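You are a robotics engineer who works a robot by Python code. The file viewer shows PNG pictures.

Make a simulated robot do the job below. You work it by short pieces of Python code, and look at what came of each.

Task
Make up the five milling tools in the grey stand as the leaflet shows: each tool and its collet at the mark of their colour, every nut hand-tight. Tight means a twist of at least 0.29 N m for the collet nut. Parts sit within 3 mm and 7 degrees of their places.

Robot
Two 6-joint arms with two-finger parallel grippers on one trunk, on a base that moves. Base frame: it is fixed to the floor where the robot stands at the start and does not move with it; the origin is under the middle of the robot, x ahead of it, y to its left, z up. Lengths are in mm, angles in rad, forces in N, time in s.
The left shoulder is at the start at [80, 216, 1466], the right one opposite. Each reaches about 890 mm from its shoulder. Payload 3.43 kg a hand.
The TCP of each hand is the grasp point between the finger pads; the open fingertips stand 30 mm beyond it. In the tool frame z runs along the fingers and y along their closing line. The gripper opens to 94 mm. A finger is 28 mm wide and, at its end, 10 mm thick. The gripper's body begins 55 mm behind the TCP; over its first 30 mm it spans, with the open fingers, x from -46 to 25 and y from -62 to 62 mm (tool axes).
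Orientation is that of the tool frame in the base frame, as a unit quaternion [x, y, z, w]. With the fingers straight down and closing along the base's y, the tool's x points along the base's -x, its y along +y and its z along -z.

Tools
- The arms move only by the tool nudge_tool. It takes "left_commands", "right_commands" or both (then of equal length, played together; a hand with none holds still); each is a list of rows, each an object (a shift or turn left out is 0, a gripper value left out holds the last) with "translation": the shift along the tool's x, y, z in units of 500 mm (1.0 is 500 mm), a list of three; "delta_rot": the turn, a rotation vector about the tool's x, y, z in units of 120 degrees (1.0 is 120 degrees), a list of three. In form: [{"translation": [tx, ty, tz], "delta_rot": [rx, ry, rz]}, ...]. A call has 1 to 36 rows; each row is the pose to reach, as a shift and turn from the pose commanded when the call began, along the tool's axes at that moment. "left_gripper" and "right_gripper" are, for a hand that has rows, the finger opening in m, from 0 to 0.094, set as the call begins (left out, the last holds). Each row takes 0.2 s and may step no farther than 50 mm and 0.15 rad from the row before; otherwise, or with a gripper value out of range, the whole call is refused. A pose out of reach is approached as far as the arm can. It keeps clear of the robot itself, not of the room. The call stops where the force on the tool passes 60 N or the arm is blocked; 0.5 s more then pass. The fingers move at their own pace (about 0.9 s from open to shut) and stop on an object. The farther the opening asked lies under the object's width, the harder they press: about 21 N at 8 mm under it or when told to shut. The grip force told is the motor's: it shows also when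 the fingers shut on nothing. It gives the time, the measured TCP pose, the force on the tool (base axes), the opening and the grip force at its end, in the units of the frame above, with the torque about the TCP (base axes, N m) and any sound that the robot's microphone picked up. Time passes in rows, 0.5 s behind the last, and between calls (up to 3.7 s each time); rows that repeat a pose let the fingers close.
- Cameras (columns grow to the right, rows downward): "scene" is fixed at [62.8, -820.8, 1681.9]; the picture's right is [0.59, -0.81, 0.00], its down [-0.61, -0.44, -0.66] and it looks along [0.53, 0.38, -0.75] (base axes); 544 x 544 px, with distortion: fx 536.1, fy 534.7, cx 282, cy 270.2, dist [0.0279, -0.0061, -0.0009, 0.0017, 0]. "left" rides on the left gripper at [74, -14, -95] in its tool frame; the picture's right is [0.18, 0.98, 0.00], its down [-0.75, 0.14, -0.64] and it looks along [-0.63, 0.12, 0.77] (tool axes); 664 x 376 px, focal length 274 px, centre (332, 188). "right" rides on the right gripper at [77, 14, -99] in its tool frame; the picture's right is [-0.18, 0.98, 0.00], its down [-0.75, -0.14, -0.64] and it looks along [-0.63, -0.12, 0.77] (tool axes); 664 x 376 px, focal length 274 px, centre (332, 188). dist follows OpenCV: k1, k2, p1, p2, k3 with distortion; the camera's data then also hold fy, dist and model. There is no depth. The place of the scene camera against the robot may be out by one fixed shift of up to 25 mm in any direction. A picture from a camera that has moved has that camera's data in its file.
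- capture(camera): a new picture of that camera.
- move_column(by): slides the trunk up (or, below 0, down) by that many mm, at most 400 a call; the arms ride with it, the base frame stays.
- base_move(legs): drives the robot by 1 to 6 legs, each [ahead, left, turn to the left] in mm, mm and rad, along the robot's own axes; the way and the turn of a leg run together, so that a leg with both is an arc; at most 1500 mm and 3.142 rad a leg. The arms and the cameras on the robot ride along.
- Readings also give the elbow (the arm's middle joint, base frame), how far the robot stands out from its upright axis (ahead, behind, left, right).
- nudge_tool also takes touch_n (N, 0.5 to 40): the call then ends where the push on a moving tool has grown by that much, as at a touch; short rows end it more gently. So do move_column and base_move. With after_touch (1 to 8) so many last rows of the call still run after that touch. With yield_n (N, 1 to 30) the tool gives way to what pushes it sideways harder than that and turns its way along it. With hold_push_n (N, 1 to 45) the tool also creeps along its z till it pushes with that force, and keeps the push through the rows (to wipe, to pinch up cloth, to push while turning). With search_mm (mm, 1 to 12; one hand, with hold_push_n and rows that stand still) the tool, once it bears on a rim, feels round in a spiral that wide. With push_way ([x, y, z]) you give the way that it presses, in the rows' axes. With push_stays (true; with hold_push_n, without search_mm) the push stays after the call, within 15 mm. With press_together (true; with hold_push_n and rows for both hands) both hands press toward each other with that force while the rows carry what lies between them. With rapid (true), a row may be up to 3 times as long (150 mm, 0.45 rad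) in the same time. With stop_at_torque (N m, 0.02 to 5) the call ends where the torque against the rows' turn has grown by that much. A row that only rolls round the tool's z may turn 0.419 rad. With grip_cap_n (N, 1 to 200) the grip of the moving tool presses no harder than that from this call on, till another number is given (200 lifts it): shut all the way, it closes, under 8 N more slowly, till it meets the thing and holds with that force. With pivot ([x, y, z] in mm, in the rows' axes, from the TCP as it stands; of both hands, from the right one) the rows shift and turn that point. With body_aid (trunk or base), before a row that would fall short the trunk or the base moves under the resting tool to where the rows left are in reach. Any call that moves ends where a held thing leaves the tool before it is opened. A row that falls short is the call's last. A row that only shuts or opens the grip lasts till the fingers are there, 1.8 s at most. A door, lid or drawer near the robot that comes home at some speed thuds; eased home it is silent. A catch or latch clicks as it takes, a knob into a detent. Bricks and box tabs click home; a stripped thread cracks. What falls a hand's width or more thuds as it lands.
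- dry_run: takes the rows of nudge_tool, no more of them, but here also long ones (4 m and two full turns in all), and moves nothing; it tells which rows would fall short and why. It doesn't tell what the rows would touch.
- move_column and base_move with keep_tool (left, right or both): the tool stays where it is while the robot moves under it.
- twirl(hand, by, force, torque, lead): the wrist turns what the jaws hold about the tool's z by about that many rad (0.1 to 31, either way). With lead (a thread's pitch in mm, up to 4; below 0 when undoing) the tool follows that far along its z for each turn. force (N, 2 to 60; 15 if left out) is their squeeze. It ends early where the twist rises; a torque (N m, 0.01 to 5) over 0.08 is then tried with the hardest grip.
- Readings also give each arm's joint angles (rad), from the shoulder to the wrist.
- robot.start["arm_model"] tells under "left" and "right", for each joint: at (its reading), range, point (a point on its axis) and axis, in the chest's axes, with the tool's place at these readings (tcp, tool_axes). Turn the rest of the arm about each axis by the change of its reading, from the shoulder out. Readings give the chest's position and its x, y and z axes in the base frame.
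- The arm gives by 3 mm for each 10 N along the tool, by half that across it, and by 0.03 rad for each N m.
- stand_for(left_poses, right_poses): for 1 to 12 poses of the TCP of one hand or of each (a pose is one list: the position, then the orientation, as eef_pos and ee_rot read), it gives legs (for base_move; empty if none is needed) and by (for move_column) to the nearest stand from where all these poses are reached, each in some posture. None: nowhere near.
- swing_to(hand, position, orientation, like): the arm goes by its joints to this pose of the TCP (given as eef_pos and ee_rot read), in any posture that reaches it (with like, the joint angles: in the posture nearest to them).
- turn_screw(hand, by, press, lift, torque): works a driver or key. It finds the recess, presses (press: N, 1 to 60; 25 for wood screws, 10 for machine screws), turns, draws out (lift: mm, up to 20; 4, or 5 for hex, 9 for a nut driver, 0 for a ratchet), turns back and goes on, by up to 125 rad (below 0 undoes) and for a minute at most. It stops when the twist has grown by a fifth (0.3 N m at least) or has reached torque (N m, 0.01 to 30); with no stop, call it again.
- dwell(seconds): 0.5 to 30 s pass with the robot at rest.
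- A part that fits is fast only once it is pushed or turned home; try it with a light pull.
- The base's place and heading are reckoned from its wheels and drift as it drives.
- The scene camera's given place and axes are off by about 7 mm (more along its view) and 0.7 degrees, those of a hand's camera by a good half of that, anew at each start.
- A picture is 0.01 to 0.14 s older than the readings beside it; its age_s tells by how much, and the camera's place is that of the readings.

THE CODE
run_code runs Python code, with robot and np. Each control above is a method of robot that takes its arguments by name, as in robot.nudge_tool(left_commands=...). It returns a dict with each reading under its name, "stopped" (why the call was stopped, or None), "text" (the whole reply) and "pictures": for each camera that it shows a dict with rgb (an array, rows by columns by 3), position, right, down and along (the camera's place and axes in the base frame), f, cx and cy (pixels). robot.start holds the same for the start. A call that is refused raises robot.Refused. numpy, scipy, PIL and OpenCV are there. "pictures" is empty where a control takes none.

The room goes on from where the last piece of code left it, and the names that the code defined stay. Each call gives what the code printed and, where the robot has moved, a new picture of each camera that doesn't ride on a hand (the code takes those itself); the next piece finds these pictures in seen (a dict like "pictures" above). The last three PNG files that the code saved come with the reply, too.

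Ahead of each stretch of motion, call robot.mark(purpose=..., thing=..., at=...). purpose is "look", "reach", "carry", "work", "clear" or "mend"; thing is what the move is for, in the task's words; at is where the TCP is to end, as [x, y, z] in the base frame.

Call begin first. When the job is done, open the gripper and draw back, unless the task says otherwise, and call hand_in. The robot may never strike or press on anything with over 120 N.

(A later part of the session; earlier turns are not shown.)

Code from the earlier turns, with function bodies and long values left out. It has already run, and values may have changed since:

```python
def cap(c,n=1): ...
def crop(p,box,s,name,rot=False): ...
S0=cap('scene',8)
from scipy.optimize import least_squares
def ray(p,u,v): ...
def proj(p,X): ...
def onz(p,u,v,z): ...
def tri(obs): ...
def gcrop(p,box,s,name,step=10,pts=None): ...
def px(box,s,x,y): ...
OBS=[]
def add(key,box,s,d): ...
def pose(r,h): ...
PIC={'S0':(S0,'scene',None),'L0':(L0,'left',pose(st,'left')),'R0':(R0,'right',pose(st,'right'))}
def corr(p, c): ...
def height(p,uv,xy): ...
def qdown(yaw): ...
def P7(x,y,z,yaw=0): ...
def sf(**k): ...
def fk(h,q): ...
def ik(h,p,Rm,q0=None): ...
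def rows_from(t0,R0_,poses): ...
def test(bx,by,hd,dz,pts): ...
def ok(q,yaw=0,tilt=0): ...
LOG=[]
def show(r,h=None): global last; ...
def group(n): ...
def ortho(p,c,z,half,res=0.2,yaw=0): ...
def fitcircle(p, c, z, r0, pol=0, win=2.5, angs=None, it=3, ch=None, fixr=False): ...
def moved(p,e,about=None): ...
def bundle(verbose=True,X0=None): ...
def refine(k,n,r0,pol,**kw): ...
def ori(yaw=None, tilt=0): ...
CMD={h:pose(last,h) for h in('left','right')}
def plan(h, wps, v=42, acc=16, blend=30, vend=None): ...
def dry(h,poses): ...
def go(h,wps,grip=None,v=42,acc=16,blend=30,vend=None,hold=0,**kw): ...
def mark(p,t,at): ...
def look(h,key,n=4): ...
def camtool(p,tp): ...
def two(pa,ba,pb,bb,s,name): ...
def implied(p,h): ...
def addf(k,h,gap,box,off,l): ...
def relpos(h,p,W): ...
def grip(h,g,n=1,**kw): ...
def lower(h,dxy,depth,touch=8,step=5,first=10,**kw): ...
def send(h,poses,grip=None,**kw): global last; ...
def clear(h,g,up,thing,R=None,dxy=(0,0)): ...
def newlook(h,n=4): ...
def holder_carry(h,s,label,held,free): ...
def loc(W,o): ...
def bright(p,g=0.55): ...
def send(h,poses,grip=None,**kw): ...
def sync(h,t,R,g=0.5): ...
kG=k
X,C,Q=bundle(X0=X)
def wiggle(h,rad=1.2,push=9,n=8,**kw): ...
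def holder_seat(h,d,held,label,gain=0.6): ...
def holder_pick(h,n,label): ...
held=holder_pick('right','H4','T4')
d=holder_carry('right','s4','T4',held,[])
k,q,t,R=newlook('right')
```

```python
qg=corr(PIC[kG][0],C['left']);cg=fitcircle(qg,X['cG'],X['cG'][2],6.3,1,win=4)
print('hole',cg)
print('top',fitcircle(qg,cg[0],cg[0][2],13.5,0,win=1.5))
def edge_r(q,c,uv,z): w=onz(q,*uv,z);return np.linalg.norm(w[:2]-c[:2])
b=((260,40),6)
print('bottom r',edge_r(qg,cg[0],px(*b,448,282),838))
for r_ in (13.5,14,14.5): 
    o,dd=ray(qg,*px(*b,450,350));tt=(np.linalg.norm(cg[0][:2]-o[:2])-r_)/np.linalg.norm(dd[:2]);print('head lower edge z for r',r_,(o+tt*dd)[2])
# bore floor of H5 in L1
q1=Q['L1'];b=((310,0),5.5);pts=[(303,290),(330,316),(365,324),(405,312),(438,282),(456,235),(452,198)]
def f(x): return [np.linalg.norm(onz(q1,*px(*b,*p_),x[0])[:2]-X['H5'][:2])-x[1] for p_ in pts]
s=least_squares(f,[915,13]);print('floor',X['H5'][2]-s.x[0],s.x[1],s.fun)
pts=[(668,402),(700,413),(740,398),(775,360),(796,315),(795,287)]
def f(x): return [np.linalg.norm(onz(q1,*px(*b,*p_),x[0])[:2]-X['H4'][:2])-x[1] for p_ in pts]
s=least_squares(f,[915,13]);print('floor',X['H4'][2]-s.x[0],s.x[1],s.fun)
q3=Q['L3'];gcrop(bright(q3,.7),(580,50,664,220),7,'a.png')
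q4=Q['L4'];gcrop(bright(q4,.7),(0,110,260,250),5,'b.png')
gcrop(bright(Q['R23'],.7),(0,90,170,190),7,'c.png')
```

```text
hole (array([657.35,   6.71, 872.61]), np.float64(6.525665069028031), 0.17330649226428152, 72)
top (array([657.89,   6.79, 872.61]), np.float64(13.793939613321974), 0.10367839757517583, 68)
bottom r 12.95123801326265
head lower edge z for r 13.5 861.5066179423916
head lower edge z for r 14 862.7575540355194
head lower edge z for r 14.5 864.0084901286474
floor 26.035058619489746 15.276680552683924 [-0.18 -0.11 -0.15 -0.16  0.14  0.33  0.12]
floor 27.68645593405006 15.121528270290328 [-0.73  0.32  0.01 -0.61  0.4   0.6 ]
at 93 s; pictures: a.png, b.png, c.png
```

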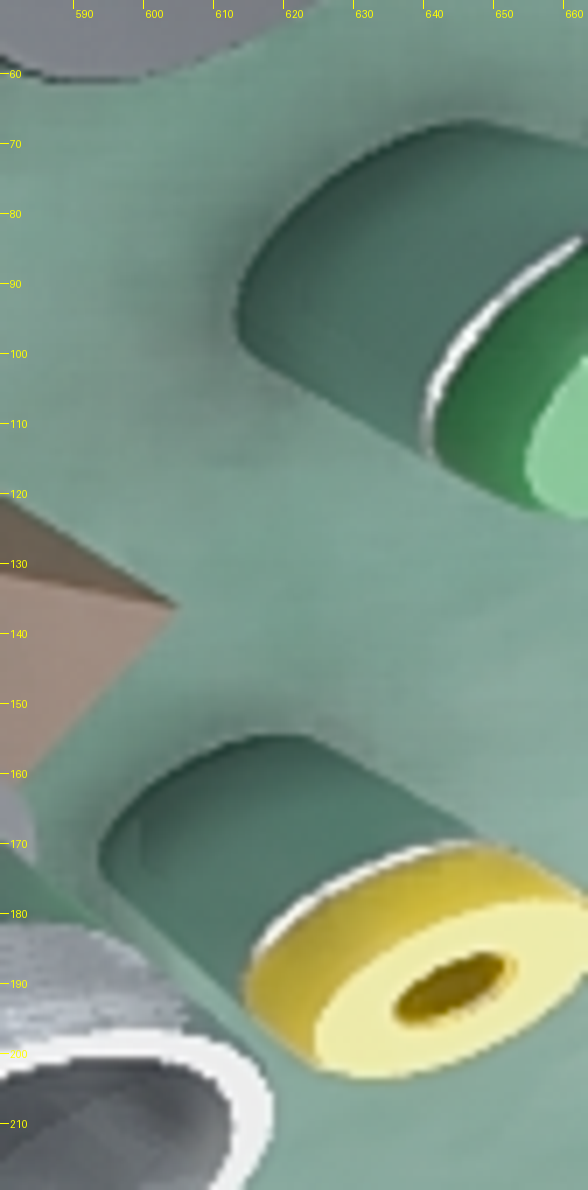

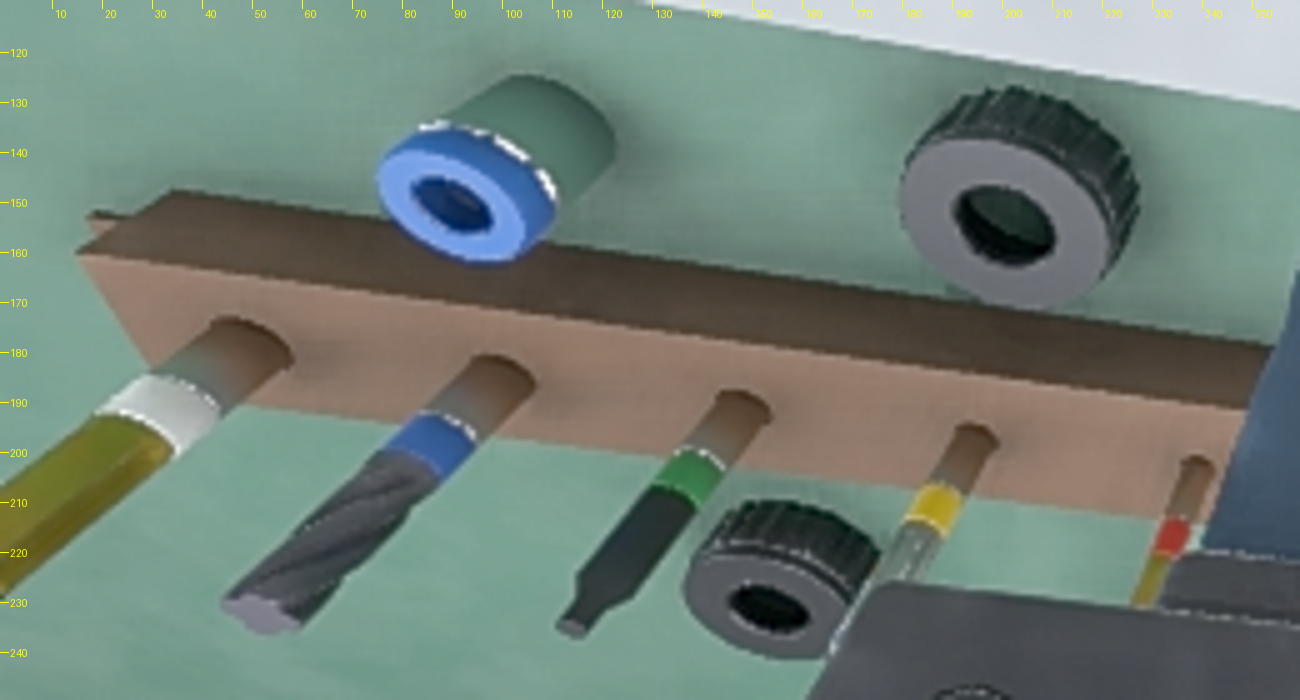

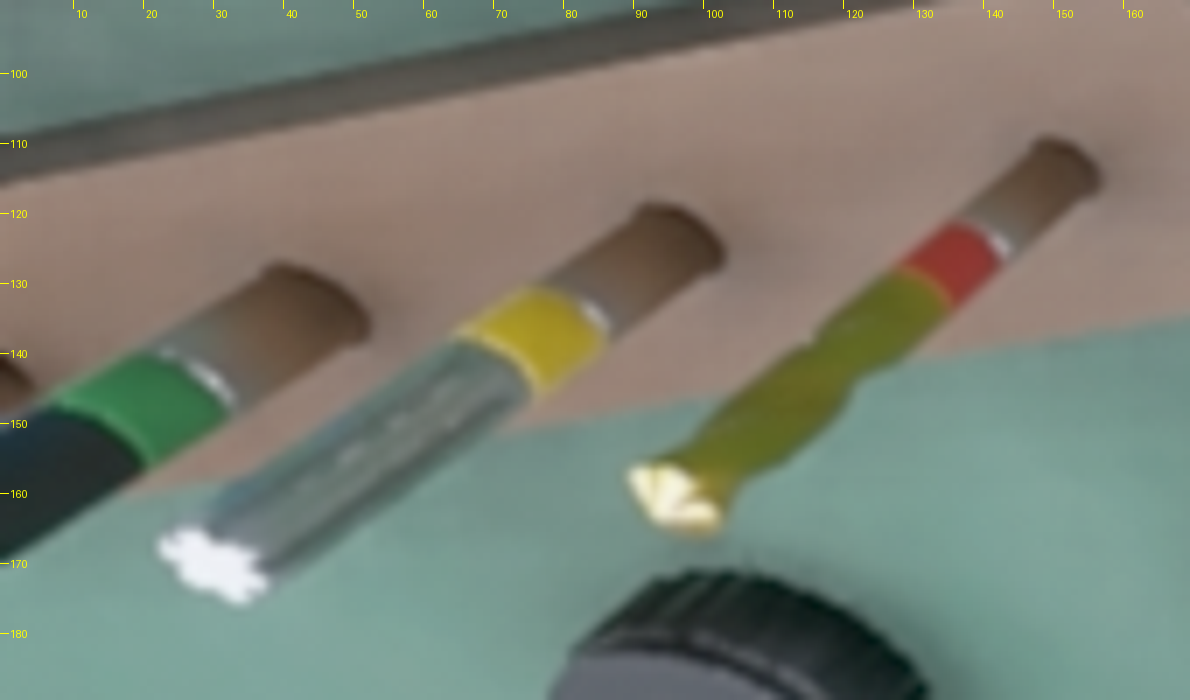

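```python
HT=959.8 # holder top
def collet_meas(q,c0,z,angs=None,win=3):
    return fitcircle(q,c0,z,13.8,0,win=win,angs=angs)
def collet_grip(h,n,rin):
    r=grip(h,17);assert 24<r[h+'_finger_gap']<33
    k,q,t,R=newlook(h);sync(h,t,R,.3)
    c=fitcircle(q,t,X[n][2],rin,1,win=3);print('held',c[0]-t,c[1:]);gcrop(q,(250,70,420,210),6,'c.png',pts=proj(q,c[0]));return c[0]-t
def collet_carry(h,s,name,held,rin,via=(),R=None):
    p0=CMD[h][0].copy();e=np.array([X[s][0]-held[0],X[s][1]-held[1],HT+34.6-held[2]+7]);mark('carry',name,e-[0,0,31])
    go(h,list(via)+[(e,R)],blend=50,hold=1)
    k,q,t,R=newlook(h);sync(h,t,R,.3)
    ch=fitcircle(q,t+held,t[2]+held[2],rin,1,win=2);print('held',ch[0]-t,ch[1:])
    c=fitcircle(q,X[s],HT,18.8,-1,win=3.5,angs=range(110,251,4),fixr=True);print('holder',c[0]-X[s],c[1:])
    for n in ['s1','s2','s3','s4','s5']:
        if abs(int(n[1])-int(s[1]))==1: cc=fitcircle(q,X[n],HT,18.8,-1,win=3.5,angs=range(-70,71,4),fixr=True);print(n,cc[0]-X[n],cc[1:])
    d=c[0]-ch[0];print('corr',d)
    gcrop(q,(220,40,450,210),5,'a.png',pts=proj(q,np.array([c[0],ch[0]])))
    return d
tG=implied(PIC[kG][0],'left')[0]
tgt=CMD['left'][0]+np.array([657.6,6.75,872.6+19.5])-tG
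mark('reach','green collet',tgt)
go('left',[(tgt+[0,0,25],ori()),(tgt,None)],v=25,acc=12,vend=9)
held=collet_grip('left','cG',6.4)
```

```text
t=94.7 left [658.3   4.9 892.4] F[0.6, 0.9, -0.3] T[0.01, -0.02, -0.01] gap 48.4 grip 0.1 chestz 1497.6 m-c [-1.04 -1.25  0.02] [-0.11  0.    0.19] 
t=95.4 left [657.9   4.4 891.8] F[-1.3, 1.3, -0.3] T[0.0, 0.01, -0.01] gap 17.2 grip 0.0 chestz 1497.6 m-c [-1.44 -1.75 -0.58] [-0.11  0.    0.19] 
Traceback (most recent call last):
  File "code43", line 24, in <module>
    held=collet_grip('left','cG',6.4)
  File "code43", line 6, in collet_grip
    r=grip(h,17);assert 24<r[h+'_finger_gap']<33
                        ^^^^^^^^^^^^^^^^^^^^^^^^
AssertionError
at 95 s; pictures: scene
```

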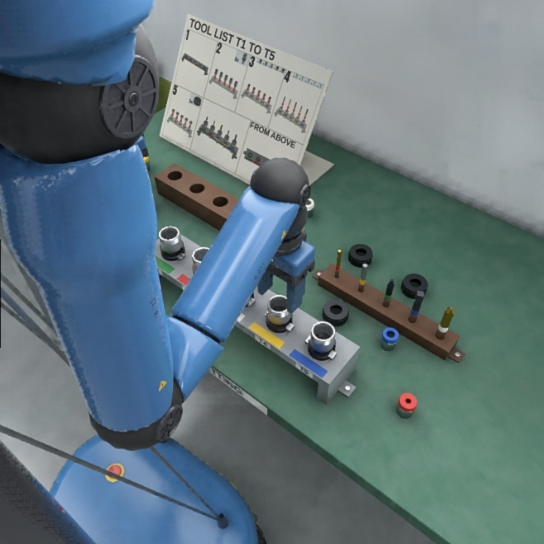

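```python
k,q,t,R=newlook('left');print(t);gcrop(q,(0,0,664,376),2,'a.png',50);gcrop(q,(250,70,420,210),6,'c.png')
```

```text
[658.57   5.01 891.48]
at 95 s; pictures: a.png, c.png
```

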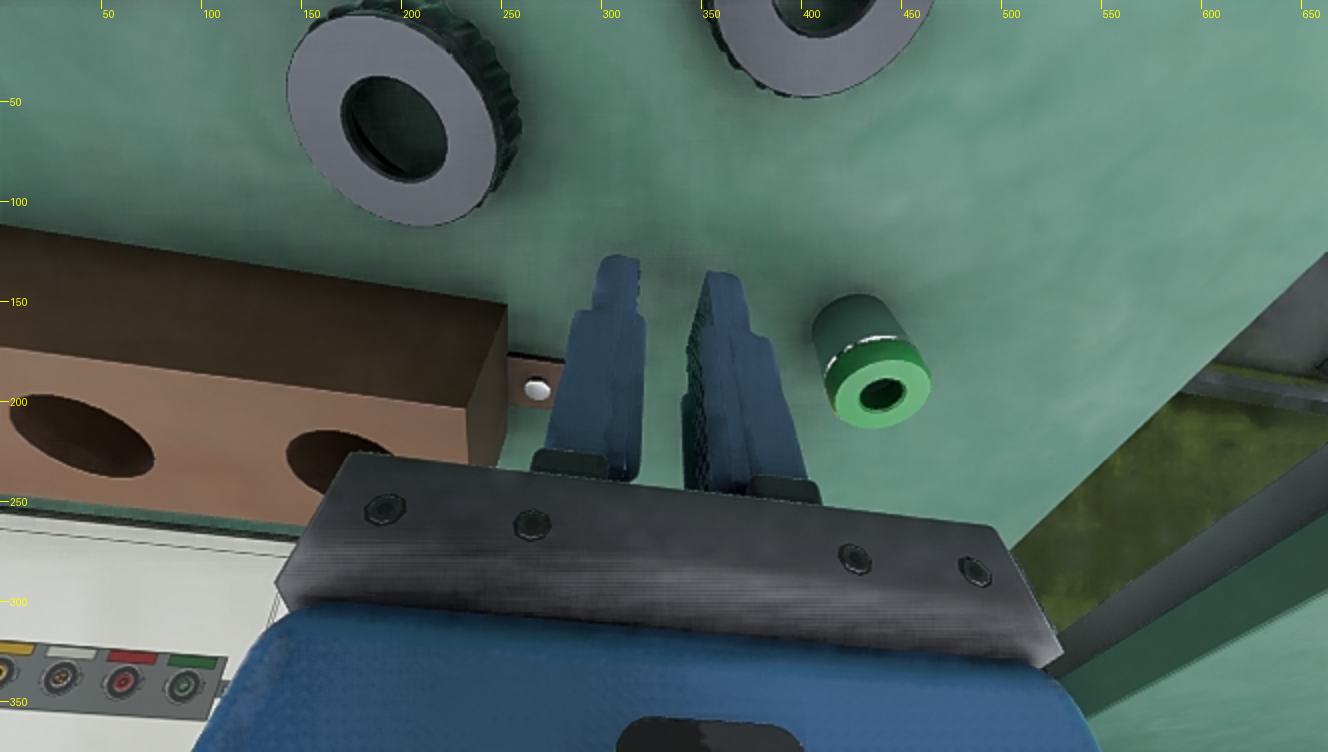

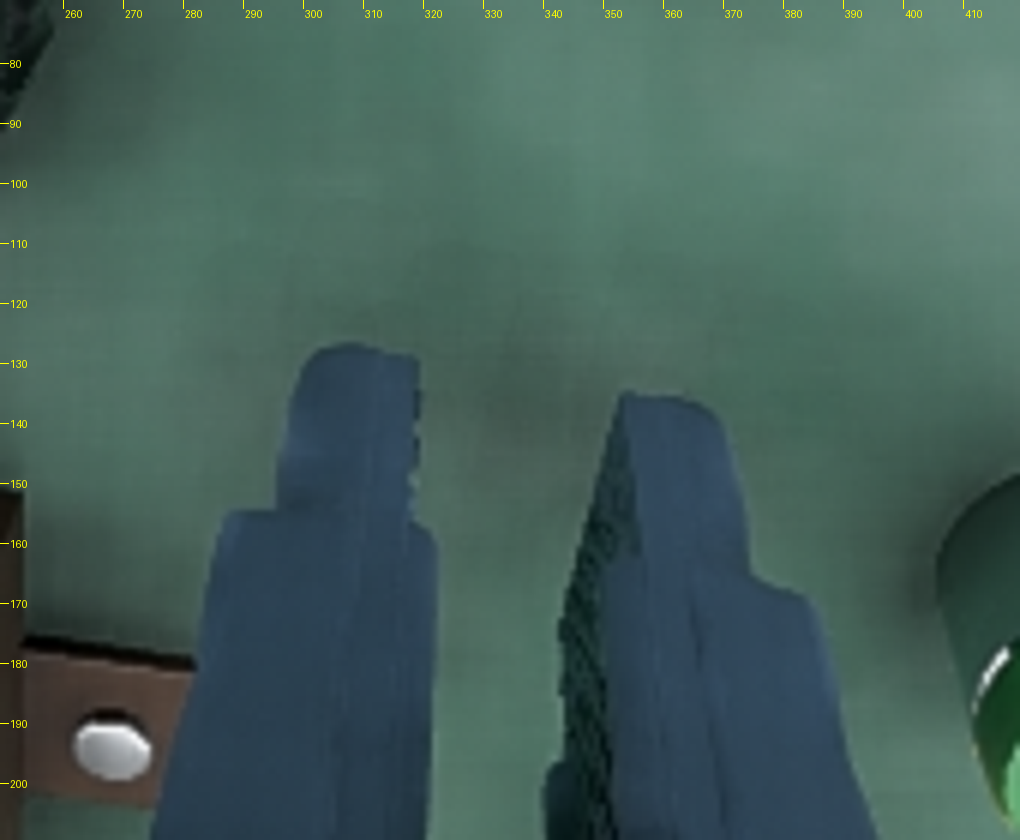

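```python
c=onz(q,440.5,196.5,872.6);c=fitcircle(q,c,872.6,6.4,1,win=3);print(c)
print('yellow would be at',proj(q,X['cY']))
for r in LOG[-3:]: print(r['text'],'\n--')
s=cap('scene',4);Sc=corr(S0,C['scene']);gcrop(s,(100,110,200,220),9,'a.png',pts=proj(Sc,np.array([c[0],X['cY'],X['cG']])))
print(fitcircle(q,X['nA'],X['nA'][2],11.7,1,win=3.5),X['nA'])
```

```text
(array([673.93,  72.46, 872.6 ]), np.float64(6.255933619653166), 0.0951806076490751, 70)
yellow would be at [[375.72 249.8 ]]
t: 93.5
left_eef_pos: [654.2, 2.1, 944.4]
left_ee_rot: [0.026, 1.0, -0.001, 0.0]
left_wrist_force: [0.6, 0.0, 0.0]
left_ft_torque: [-0.02, 0.01, -0.01]
left_finger_gap: 48.4
left_grasp_force: 0.0
left_joint angles: [0.272, 0.22, 0.0, 1.461, 0.002, -1.681, -0.323]
left_elbow: [347.6, -82.8, 1152.7]
right_eef_pos: [502.2, -520.9, 1009.8]
right_ee_rot: [0.025, 1.0, 0.001, 0.001]
right_wrist_force: [0.2, 0.4, -0.3]
right_ft_torque: [-0.05, -0.03, -0.01]
right_finger_gap: 49.4
right_grasp_force: 0.0
right_joint angles: [-0.089, -0.218, 0.0, 2.154, 0.003, -1.936, 0.141]
right_elbow: [193.3, -548.7, 1135.5]
right joints allow a turn about the tool's z of: [2.793, -3.142]
trunk travel left (down, up): [-829.0, 11.0]
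robot x, y, heading: [155.1, -330.6, -0.005]
stands out: [546.0, 380.0, 381.0, 362.0]
chest position: [155.4, -329.9, 1497.6]
chest axes: [[1.0, 0.0005, -0.0003], [-0.0005, 1.0, 0.0], [0.0003, 0.0, 1.0]] 
--
t: 94.7
left_eef_pos: [658.3, 4.9, 892.4]
left_ee_rot: [0.026, 1.0, -0.001, 0.0]
left_wrist_force: [0.6, 0.9, -0.3]
left_ft_torque: [0.01, -0.02, -0.01]
left_finger_gap: 48.4
left_grasp_force: 0.1
left_joint angles: [0.272, 0.25, 0.0, 1.253, 0.002, -1.503, -0.325]
left_elbow: [353.8, -81.6, 1157.1]
right_eef_pos: [501.9, -521.0, 1009.5]
right_ee_rot: [0.025, 1.0, 0.001, 0.0]
right_wrist_force: [-0.3, -0.2, 0.1]
right_ft_torque: [-0.02, 0.02, 0.01]
right_finger_gap: 49.4
right_grasp_force: 0.0
right_joint angles: [-0.089, -0.218, 0.0, 2.152, 0.002, -1.936, 0.141]
right_elbow: [193.3, -548.7, 1135.5]
left joints allow a turn about the tool's z of: [2.618, -3.316]
trunk travel left (down, up): [-829.0, 11.0]
robot x, y, heading: [155.0, -330.6, -0.005]
stands out: [551.0, 380.0, 383.0, 362.0]
chest position: [155.1, -329.9, 1497.6]
chest axes: [[1.0, 0.0005, -0.0001], [-0.0005, 1.0, 0.0], [0.0001, 0.0, 1.0]] 
--
t: 95.4
left_eef_pos: [657.9, 4.4, 891.8]
left_ee_rot: [0.026, 1.0, -0.001, 0.0]
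left_wrist_force: [-1.3, 1.3, -0.3]
left_mean force: [-0.14, -0.22, -0.04]
left_ft_torque: [0.0, 0.01, -0.01]
left_finger_gap: 17.2
left_grasp_force: 0.0
left_joint angles: [0.274, 0.248, 0.0, 1.257, 0.002, -1.503, -0.326]
left_elbow: [355.1, -78.0, 1154.2]
right_eef_pos: [502.0, -520.9, 1009.5]
right_ee_rot: [0.025, 1.0, 0.001, 0.0]
right_wrist_force: [-0.2, 0.2, -0.2]
right_mean force: [-0.2, 0.05, -0.2]
right_ft_torque: [0.04, 0.0, -0.02]
right_finger_gap: 49.4
right_grasp_force: 0.0
right_joint angles: [-0.089, -0.218, 0.0, 2.152, 0.003, -1.936, 0.141]
right_elbow: [193.3, -548.7, 1135.5]
left joints allow a turn about the tool's z of: [2.618, -3.316]
trunk travel left (down, up): [-829.0, 11.0]
robot x, y, heading: [155.0, -330.6, -0.005]
stands out: [550.0, 380.0, 383.0, 362.0]
chest position: [155.3, -329.9, 1497.6]
chest axes: [[1.0, 0.0005, -0.0002], [-0.0005, 1.0, 0.0], [0.0002, 0.0, 1.0]] 
--
(array([620.73, -63.34, 859.84]), np.float64(11.896294924927625), 0.014676277078252475, 72) [620.27 -62.54 859.84]
at 95 s; pictures: a.png
```

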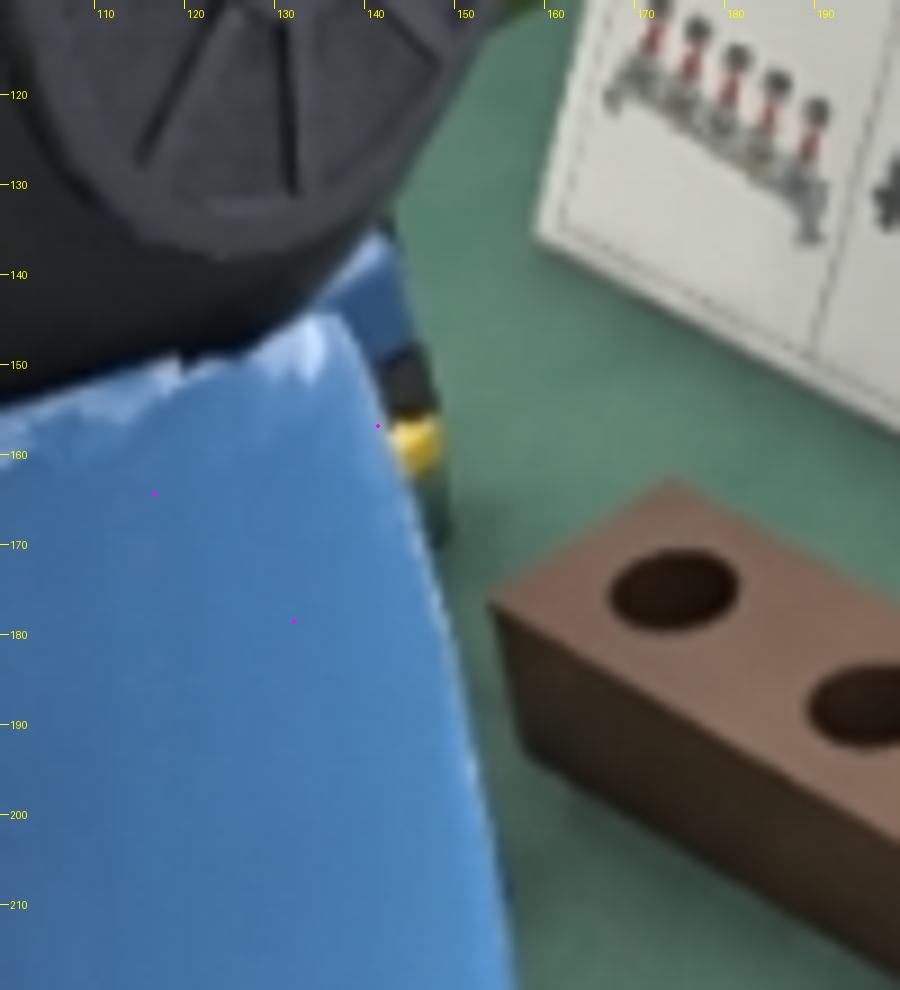

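```python
X['cG']=c[0].copy();OBS[:]=[o for o in OBS]  # old cG sightings stay valid among themselves
sync('left',t,R,.4)
p0=CMD['left'][0];tgt=p0+(c[0]+[0,0,19.5]-t);mark('mend','green collet',tgt)
go('left',[(p0+[0,0,28],ori()),(tgt+[0,0,28],None),(tgt,None)],grip=48,v=25,acc=12,vend=9,blend=14)
def present(h,z,rin,pol=1):
    k,q,t,R=newlook(h);c=fitcircle(q,t,z,rin,pol,win=3.5);print('rel',c[0]-t,c[1:]);gcrop(q,(250,70,420,210),6,'c.png',pts=proj(q,c[0]))
    assert np.linalg.norm((c[0]-t)[:2])<4 and abs(c[1]-rin)<1 and c[2]<.3
present('left',872.6,6.3)
held=collet_grip('left','cG',6.3)
```

```text
t=97.2 left [671.   71.5 894. ] F[-1.2, -0.3, 0.3] T[0.02, 0.01, 0.0] gap 48.1 grip 0.1 chestz 1497.6 m-c [-3.39 -1.64  1.36] [-0.11  0.    0.19] 
rel [  2.71   1.06 -21.3 ] (np.float64(7.085420802884437), 0.09136548514406018, 72)
t=97.9 left [672.5  71.4 893.5] F[0.3, -0.2, 0.8] T[0.0, -0.03, -0.02] gap 29.4 grip 21.0 chestz 1497.6 m-c [-1.89 -1.74  0.86] [-0.11  0.    0.19] 
held [  2.07   0.34 -21.27] (np.float64(7.078036901583606), 0.09146201734882808, 72)
at 98 s; pictures: scene, c.png
```

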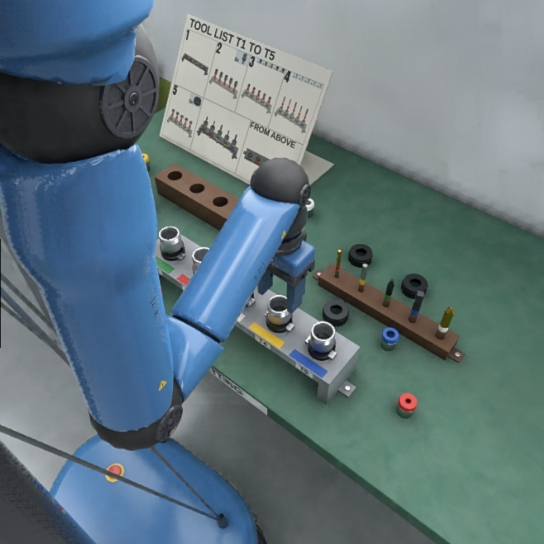

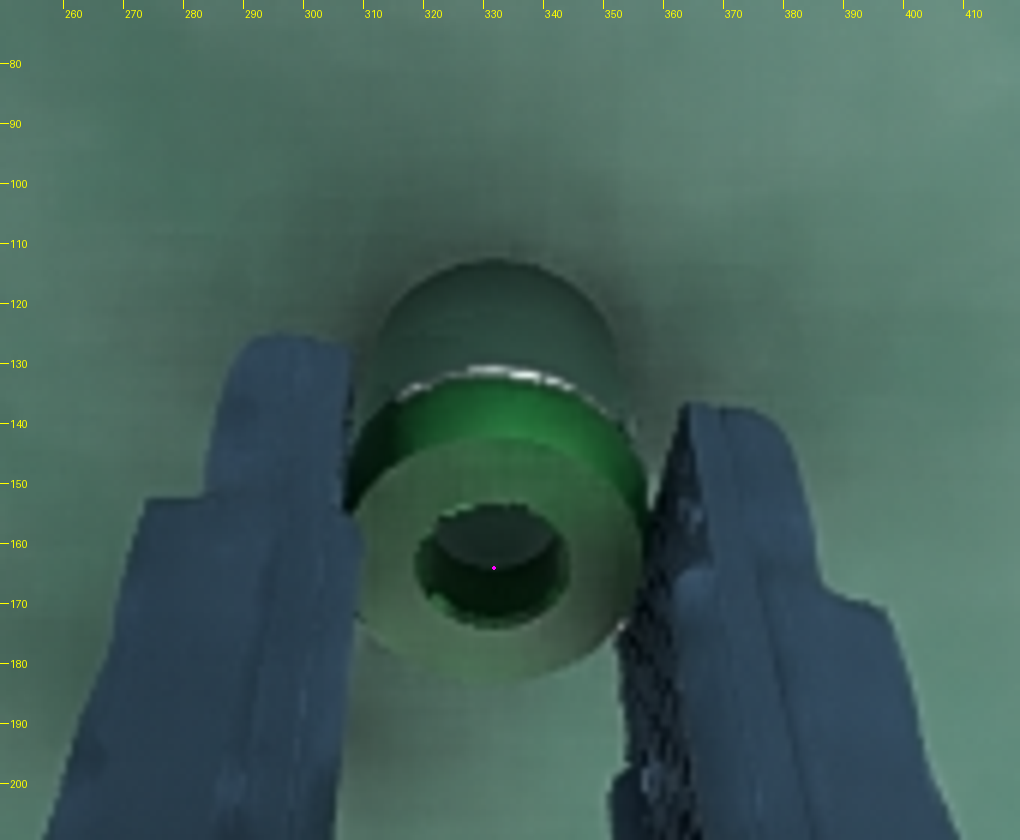

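```python
p0=CMD['left'][0].copy()
d=collet_carry('left','s1','green collet',held,7.05,via=[(p0+[0,0,60],None),([570,-140,1025],None)])
```

```text
t=101.1 left [ 515.4 -255.9 1023. ] F[0.4, 0.4, -1.7] T[-0.02, -0.01, 0.01] gap 29.4 grip 21.0 chestz 1497.6 m-c [-2.   -0.44  0.33] [-0.07  0.05  0.27] 
held [  2.05   0.22 -21.27] (np.float64(7.117912954308681), 0.09681829037006828, 71)
holder [ 1.26 -0.51 52.31] (18.8, 0.14358202762872097, 19)
s2 [ 0.92  0.37 52.31] (18.8, 0.09068567794950155, 36)
corr [  3.17  -0.87 -42.41]
at 101 s; pictures: scene, a.png
```

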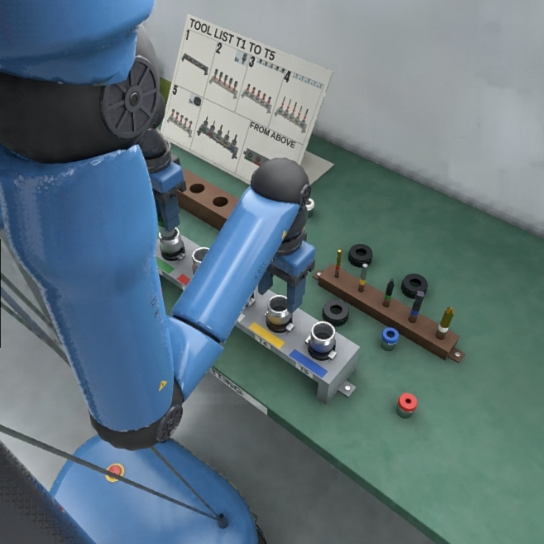

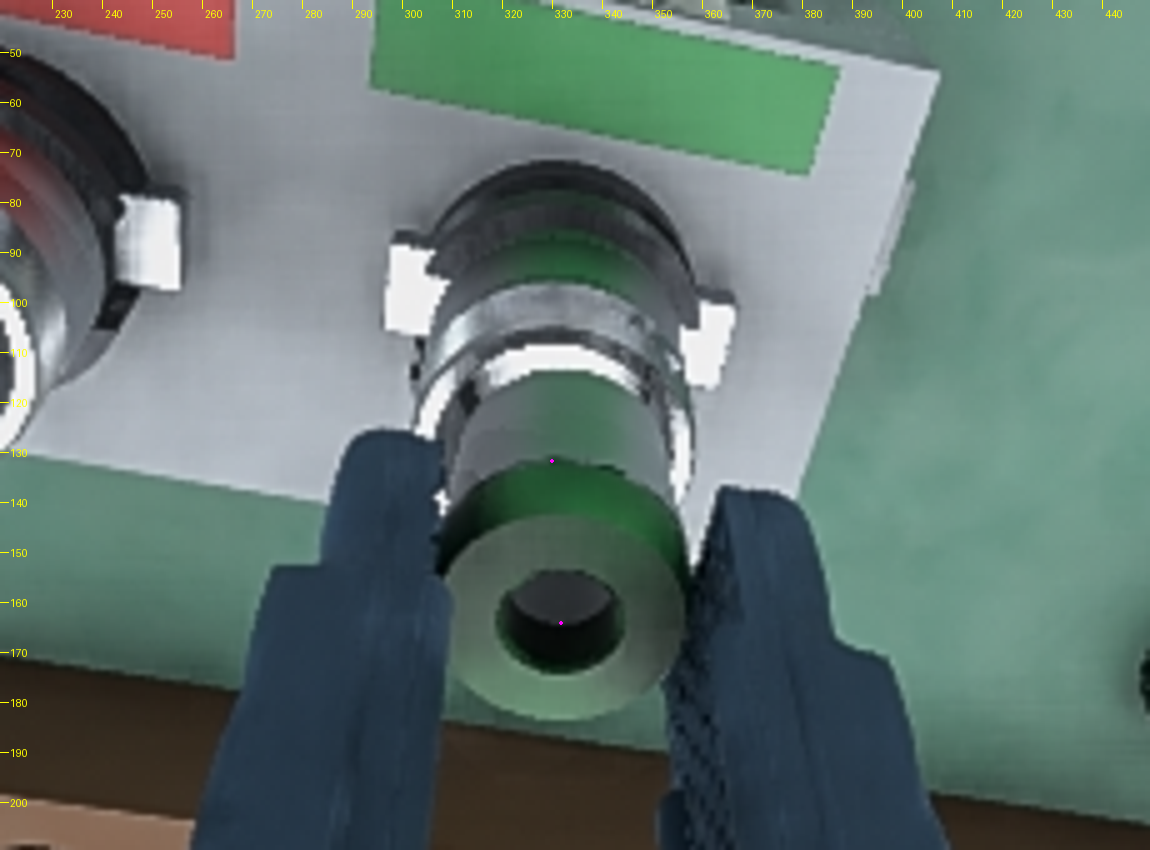

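```python
def collet_seat(h,dxy,dz,held,rin):
    r=lower(h,dxy,-dz-8+4,touch=7,first=5)
    k,q,t,R=newlook(h);sync(h,t,R,.3);print('collet top above holder',pose(r,h)[0][2]+held[2]-HT,t[2]+held[2]-HT)
    ch=fitcircle(q,t+held,t[2]+held[2],rin,1,win=2);print('held',ch[0]-t,ch[1:])
    gcrop(q,(220,60,450,230),5,'a.png');return t[2]+held[2]-HT
up=collet_seat('left',(2.6,-0.6),d[2],held,7.05)
```

```text
t=103.3 left [ 518.1 -255.7  992.4] F[-0.5, -0.2, -3.0] T[0.03, -0.01, -0.01] gap 29.4 grip 20.6 chestz 1497.5 m-c [-1.33  0.21  0.  ] [-0.12 -0.02  0.11] stopped in row 8 (left hand): the force on the tool changed by as much as was asked; the commanded pose now lies on the row's line, as far along as the tool got
collet top above holder 11.328086251968443 11.19896055080153
held [  1.99   0.27 -21.27] (np.float64(7.119158235394862), 0.09063544972379134, 68)
at 103 s; pictures: scene, a.png
```

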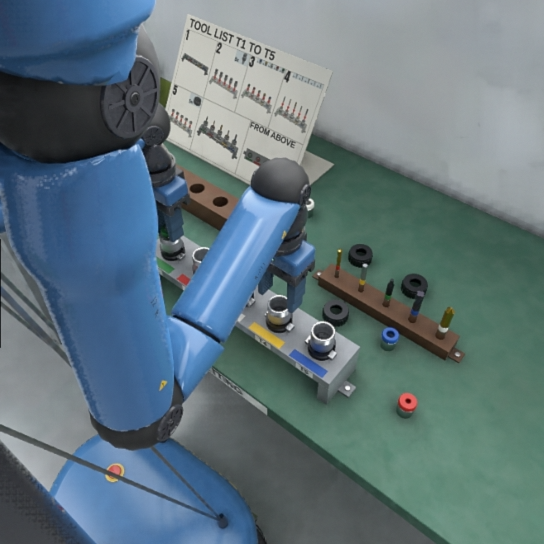

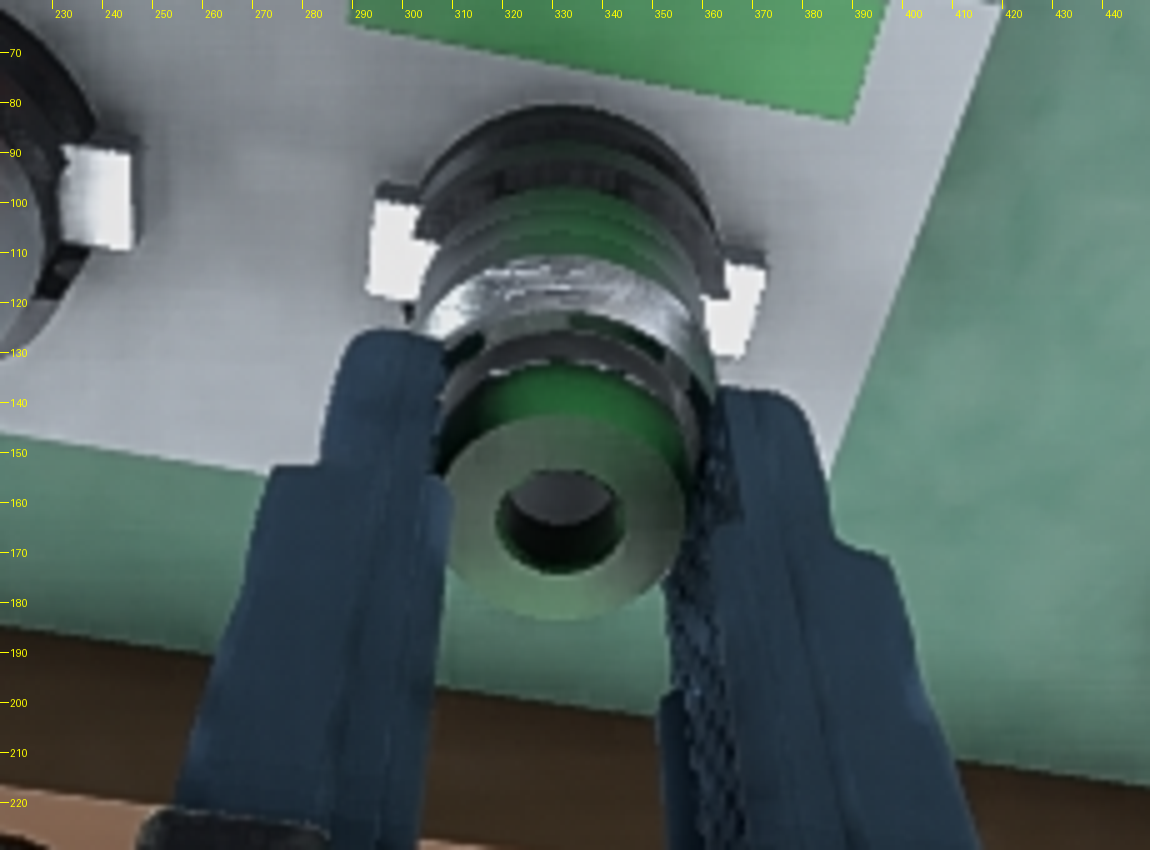

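```python
clear('left',44,30,'green collet')
def collet_height(q,s,rtop=13.8):
    c=fitcircle(q,X[s],HT,18.8,-1,win=3.5,angs=range(110,251,4),fixr=True)[0]
    cf=fitcircle(q,X[s],907.5,23,1,angs=range(130,231,4),fixr=True,win=3.5)[0]
    cc=fitcircle(q,X[s],HT+9,rtop,0,win=2.5)
    uv=proj(q,cc[0])[0];z=height(q,uv,cf)
    print('holder top',c,'flange',cf,'collet',cc,'height on axis',z[2]-HT)
k,q,t,R=newlook('left');sync('left',t,R,.3);kS1=k
collet_height(q,'s1');gcrop(q,(220,40,450,210),5,'a.png')
s=cap('scene',4);gcrop(s,(140,200,240,290),10,'b.png')
```

```text
t=104.9 left [ 517.9 -256.3 1022.5] F[0.0, -0.7, -0.5] T[0.01, 0.0, -0.03] gap 44.1 grip 0.1 chestz 1497.6 m-c [-1.35 -0.63  0.14] [-0.12 -0.03  0.06] 
holder top [ 520.48 -255.88  959.8 ] flange [ 520.35 -255.84  907.5 ] collet (array([ 520.21, -255.25,  968.8 ]), np.float64(13.896895116071995), 0.10186667926716986, 55) height on axis 8.893757185231152
at 105 s; pictures: scene, a.png, b.png
```

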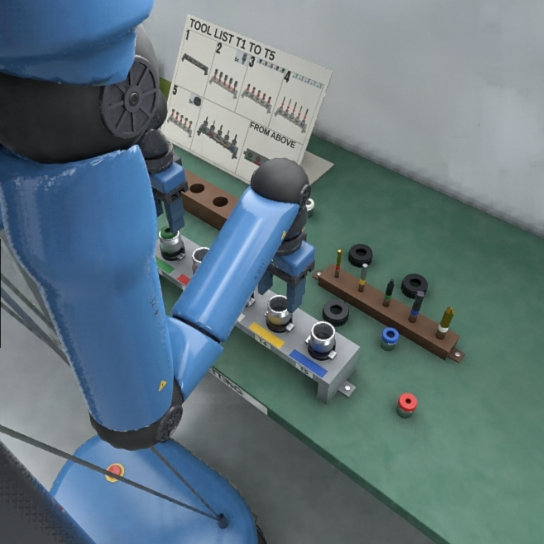

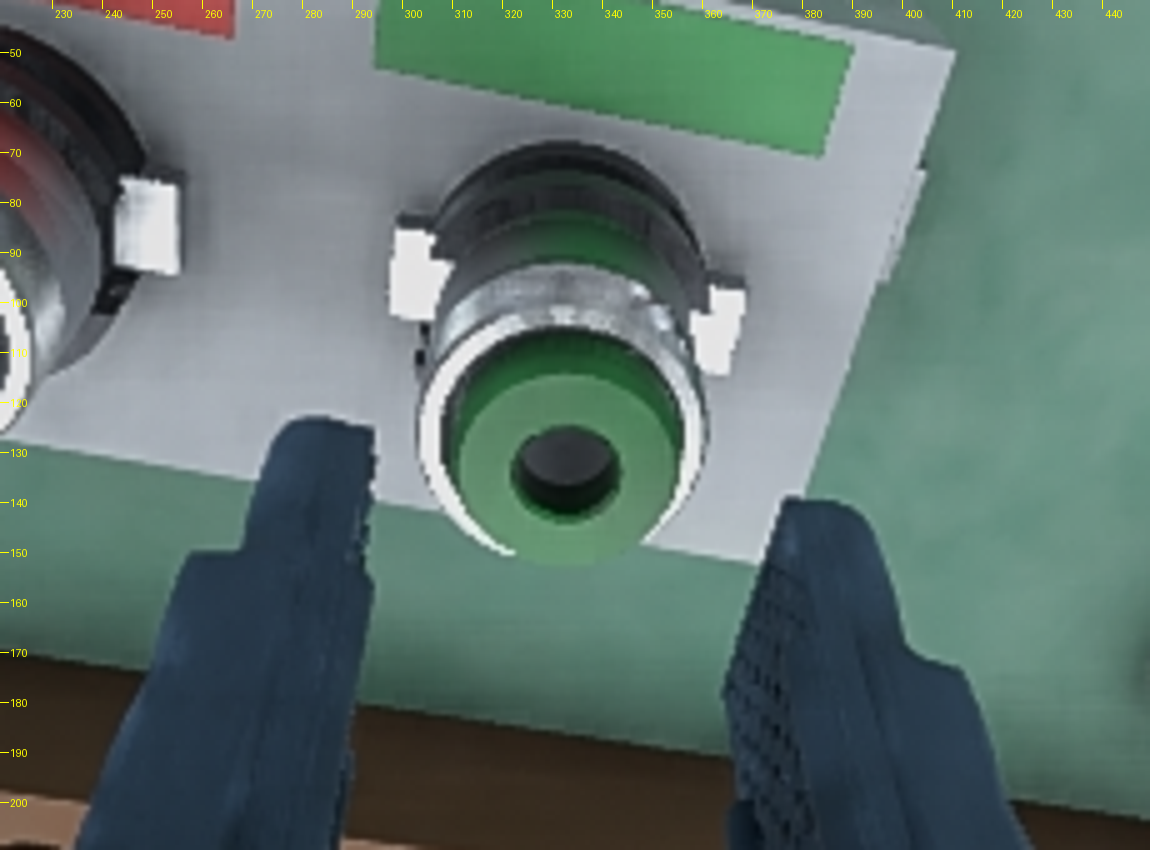

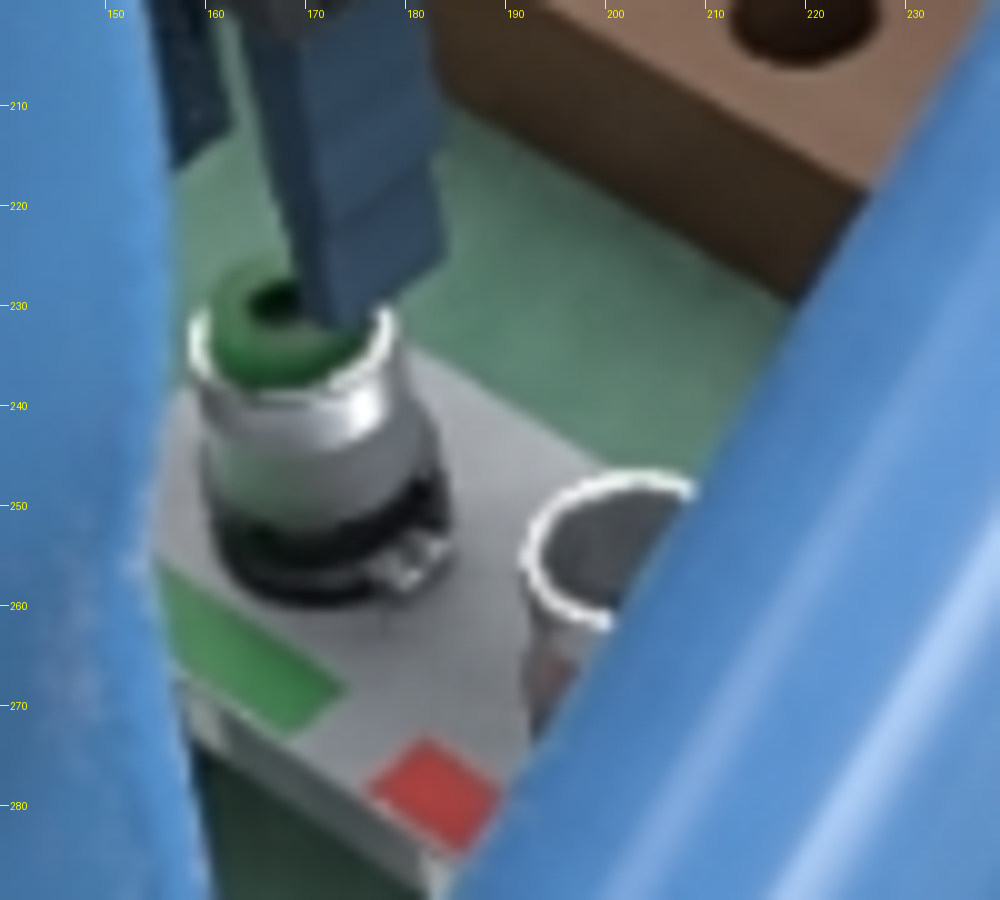

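```python
mark('reach','yellow collet',[*X['cY'][:2],940])
go('left',[([X['cY'][0]-20,X['cY'][1]-30,1000],ori()),([*X['cY'][:2],940],None)],grip=48)
k,q,t,R=newlook('left');sync('left',t,R,.4);print('cY',fitcircle(q,X['cY'],872.6,5.2,1,win=3.5),t);gcrop(q,(0,0,664,376),1.5,'b.png',50)
RW=ori(np.radians(28))
mark('reach','white collet',[*X['cW'][:2],893])
go('right',[([600,-470,1027],None),([*X['cW'][:2],1027],RW)],grip=46,blend=60)
k,q,t,R=newlook('right');sync('right',t,R,.4);cw=fitcircle(q,X['cW'],872.6,8,1,win=3.5);print('cW',cw,t,cw[0]-t);gcrop(q,(0,0,664,376),2,'a.png',50,pts=proj(q,cw[0]))
```

```text
t=107.8 left [727.1  43.1 940.4] F[1.4, 0.7, 0.8] T[0.02, -0.01, -0.01] gap 48.4 grip 0.0 chestz 1497.6 m-c [-1.87 -3.09  0.4 ] [-0.23 -0.11  0.19] 
cY (array([729.32,  44.6 , 872.6 ]), np.float64(5.541179044101622), 0.10482726771517559, 72) [728.83  43.37 939.95]
t=110.5 right [ 824.4 -366.7 1027.7] F[0.6, -0.7, -0.6] T[-0.04, 0.02, 0.01] gap 45.5 grip 0.1 chestz 1497.6 m-c [-0.06  0.22  0.7 ] [0.08 0.14 0.13] 
cW (array([ 825.32, -365.52,  872.6 ]), np.float64(8.054285573782595), 0.1321728292835873, 72) [ 825.28 -365.   1027.16] [   0.04   -0.52 -154.56]
at 110 s; pictures: scene, b.png, a.png
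```

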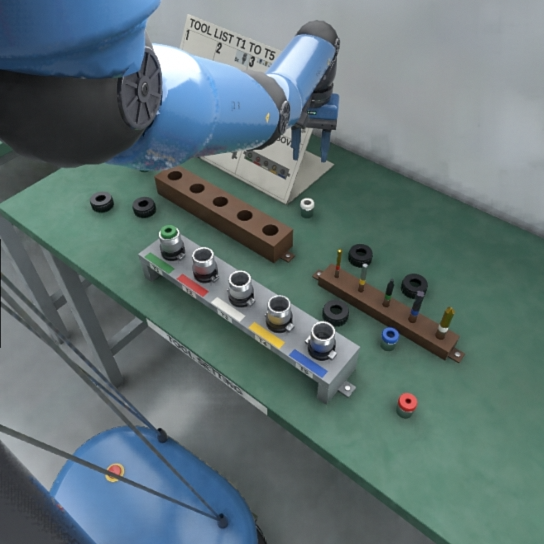

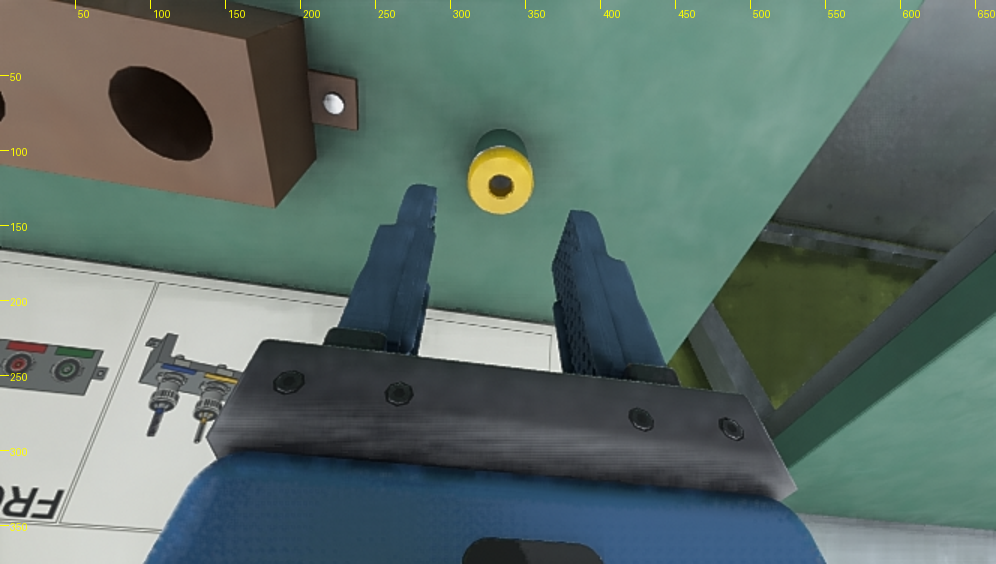

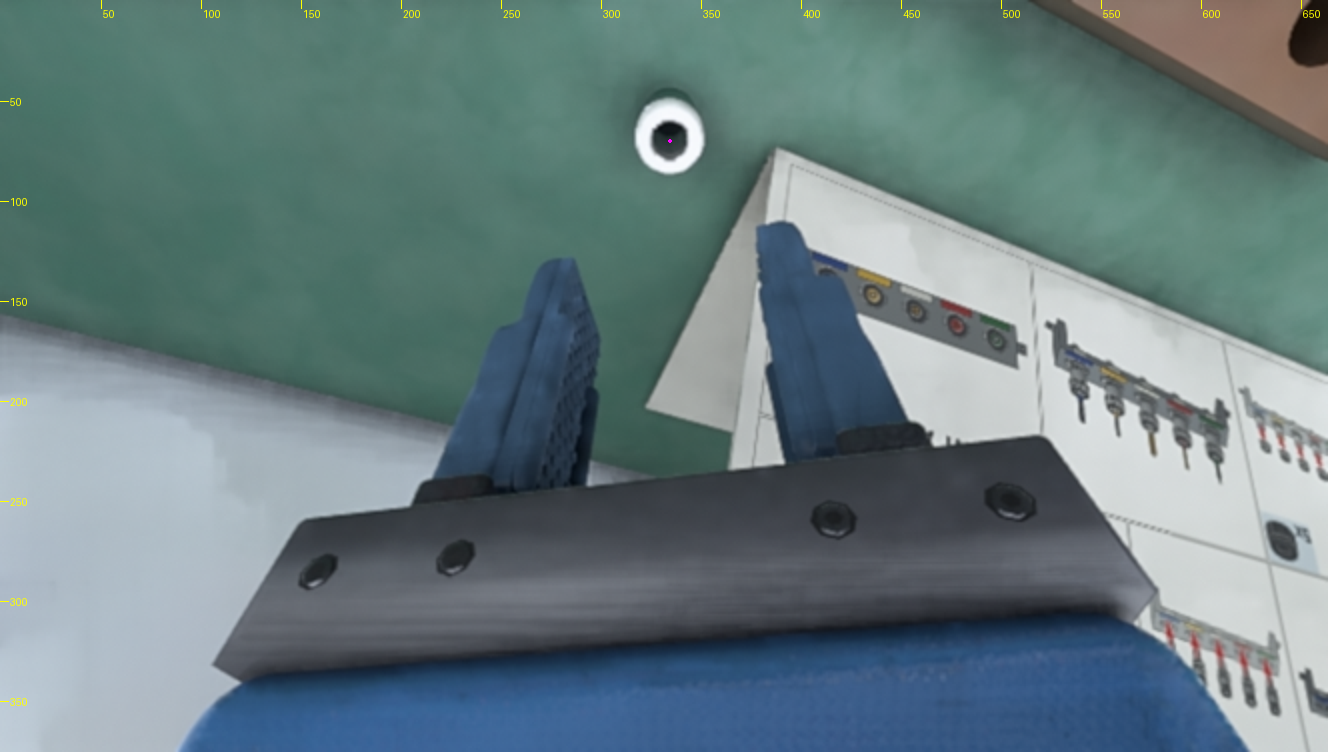

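```python
def column(by,keep=None,**kw):
    a=dict(by=by,**kw)
    if keep:a['keep_tool']=keep
    z0=last['chest position'][2];r=show(robot.move_column(**a));dz=r['chest position'][2]-z0
    for h in('left','right'):
        if keep not in(h,'both'): CMD[h]=(CMD[h][0]+[0,0,dz],CMD[h][1])
    return r
r=column(-134.5,'left',touch_n=12)
present('right',872.6,8.2)
```

```text
t=119.3 stopped=None chest=[155.4, -329.1, 1364.1]
 left: [727.4  42.9 940.6] rot(deg)[-0.23 -0.11 -2.98] F[0.8, 0.5, -0.8] T[0.04, -0.02, 0.02] gap 48.4 grip 0.0
 right: [ 823.6 -365.8  891.9] rot(deg)[ 0.12  0.12 28.02] F[0.2, -0.5, 0.4] T[-0.02, 0.04, -0.02] gap 45.5 grip 0.1
rel [ -0.66  -0.75 -20.05] (np.float64(8.314858916830813), 0.10578006499879322, 72)
at 119 s; pictures: scene, c.png
```

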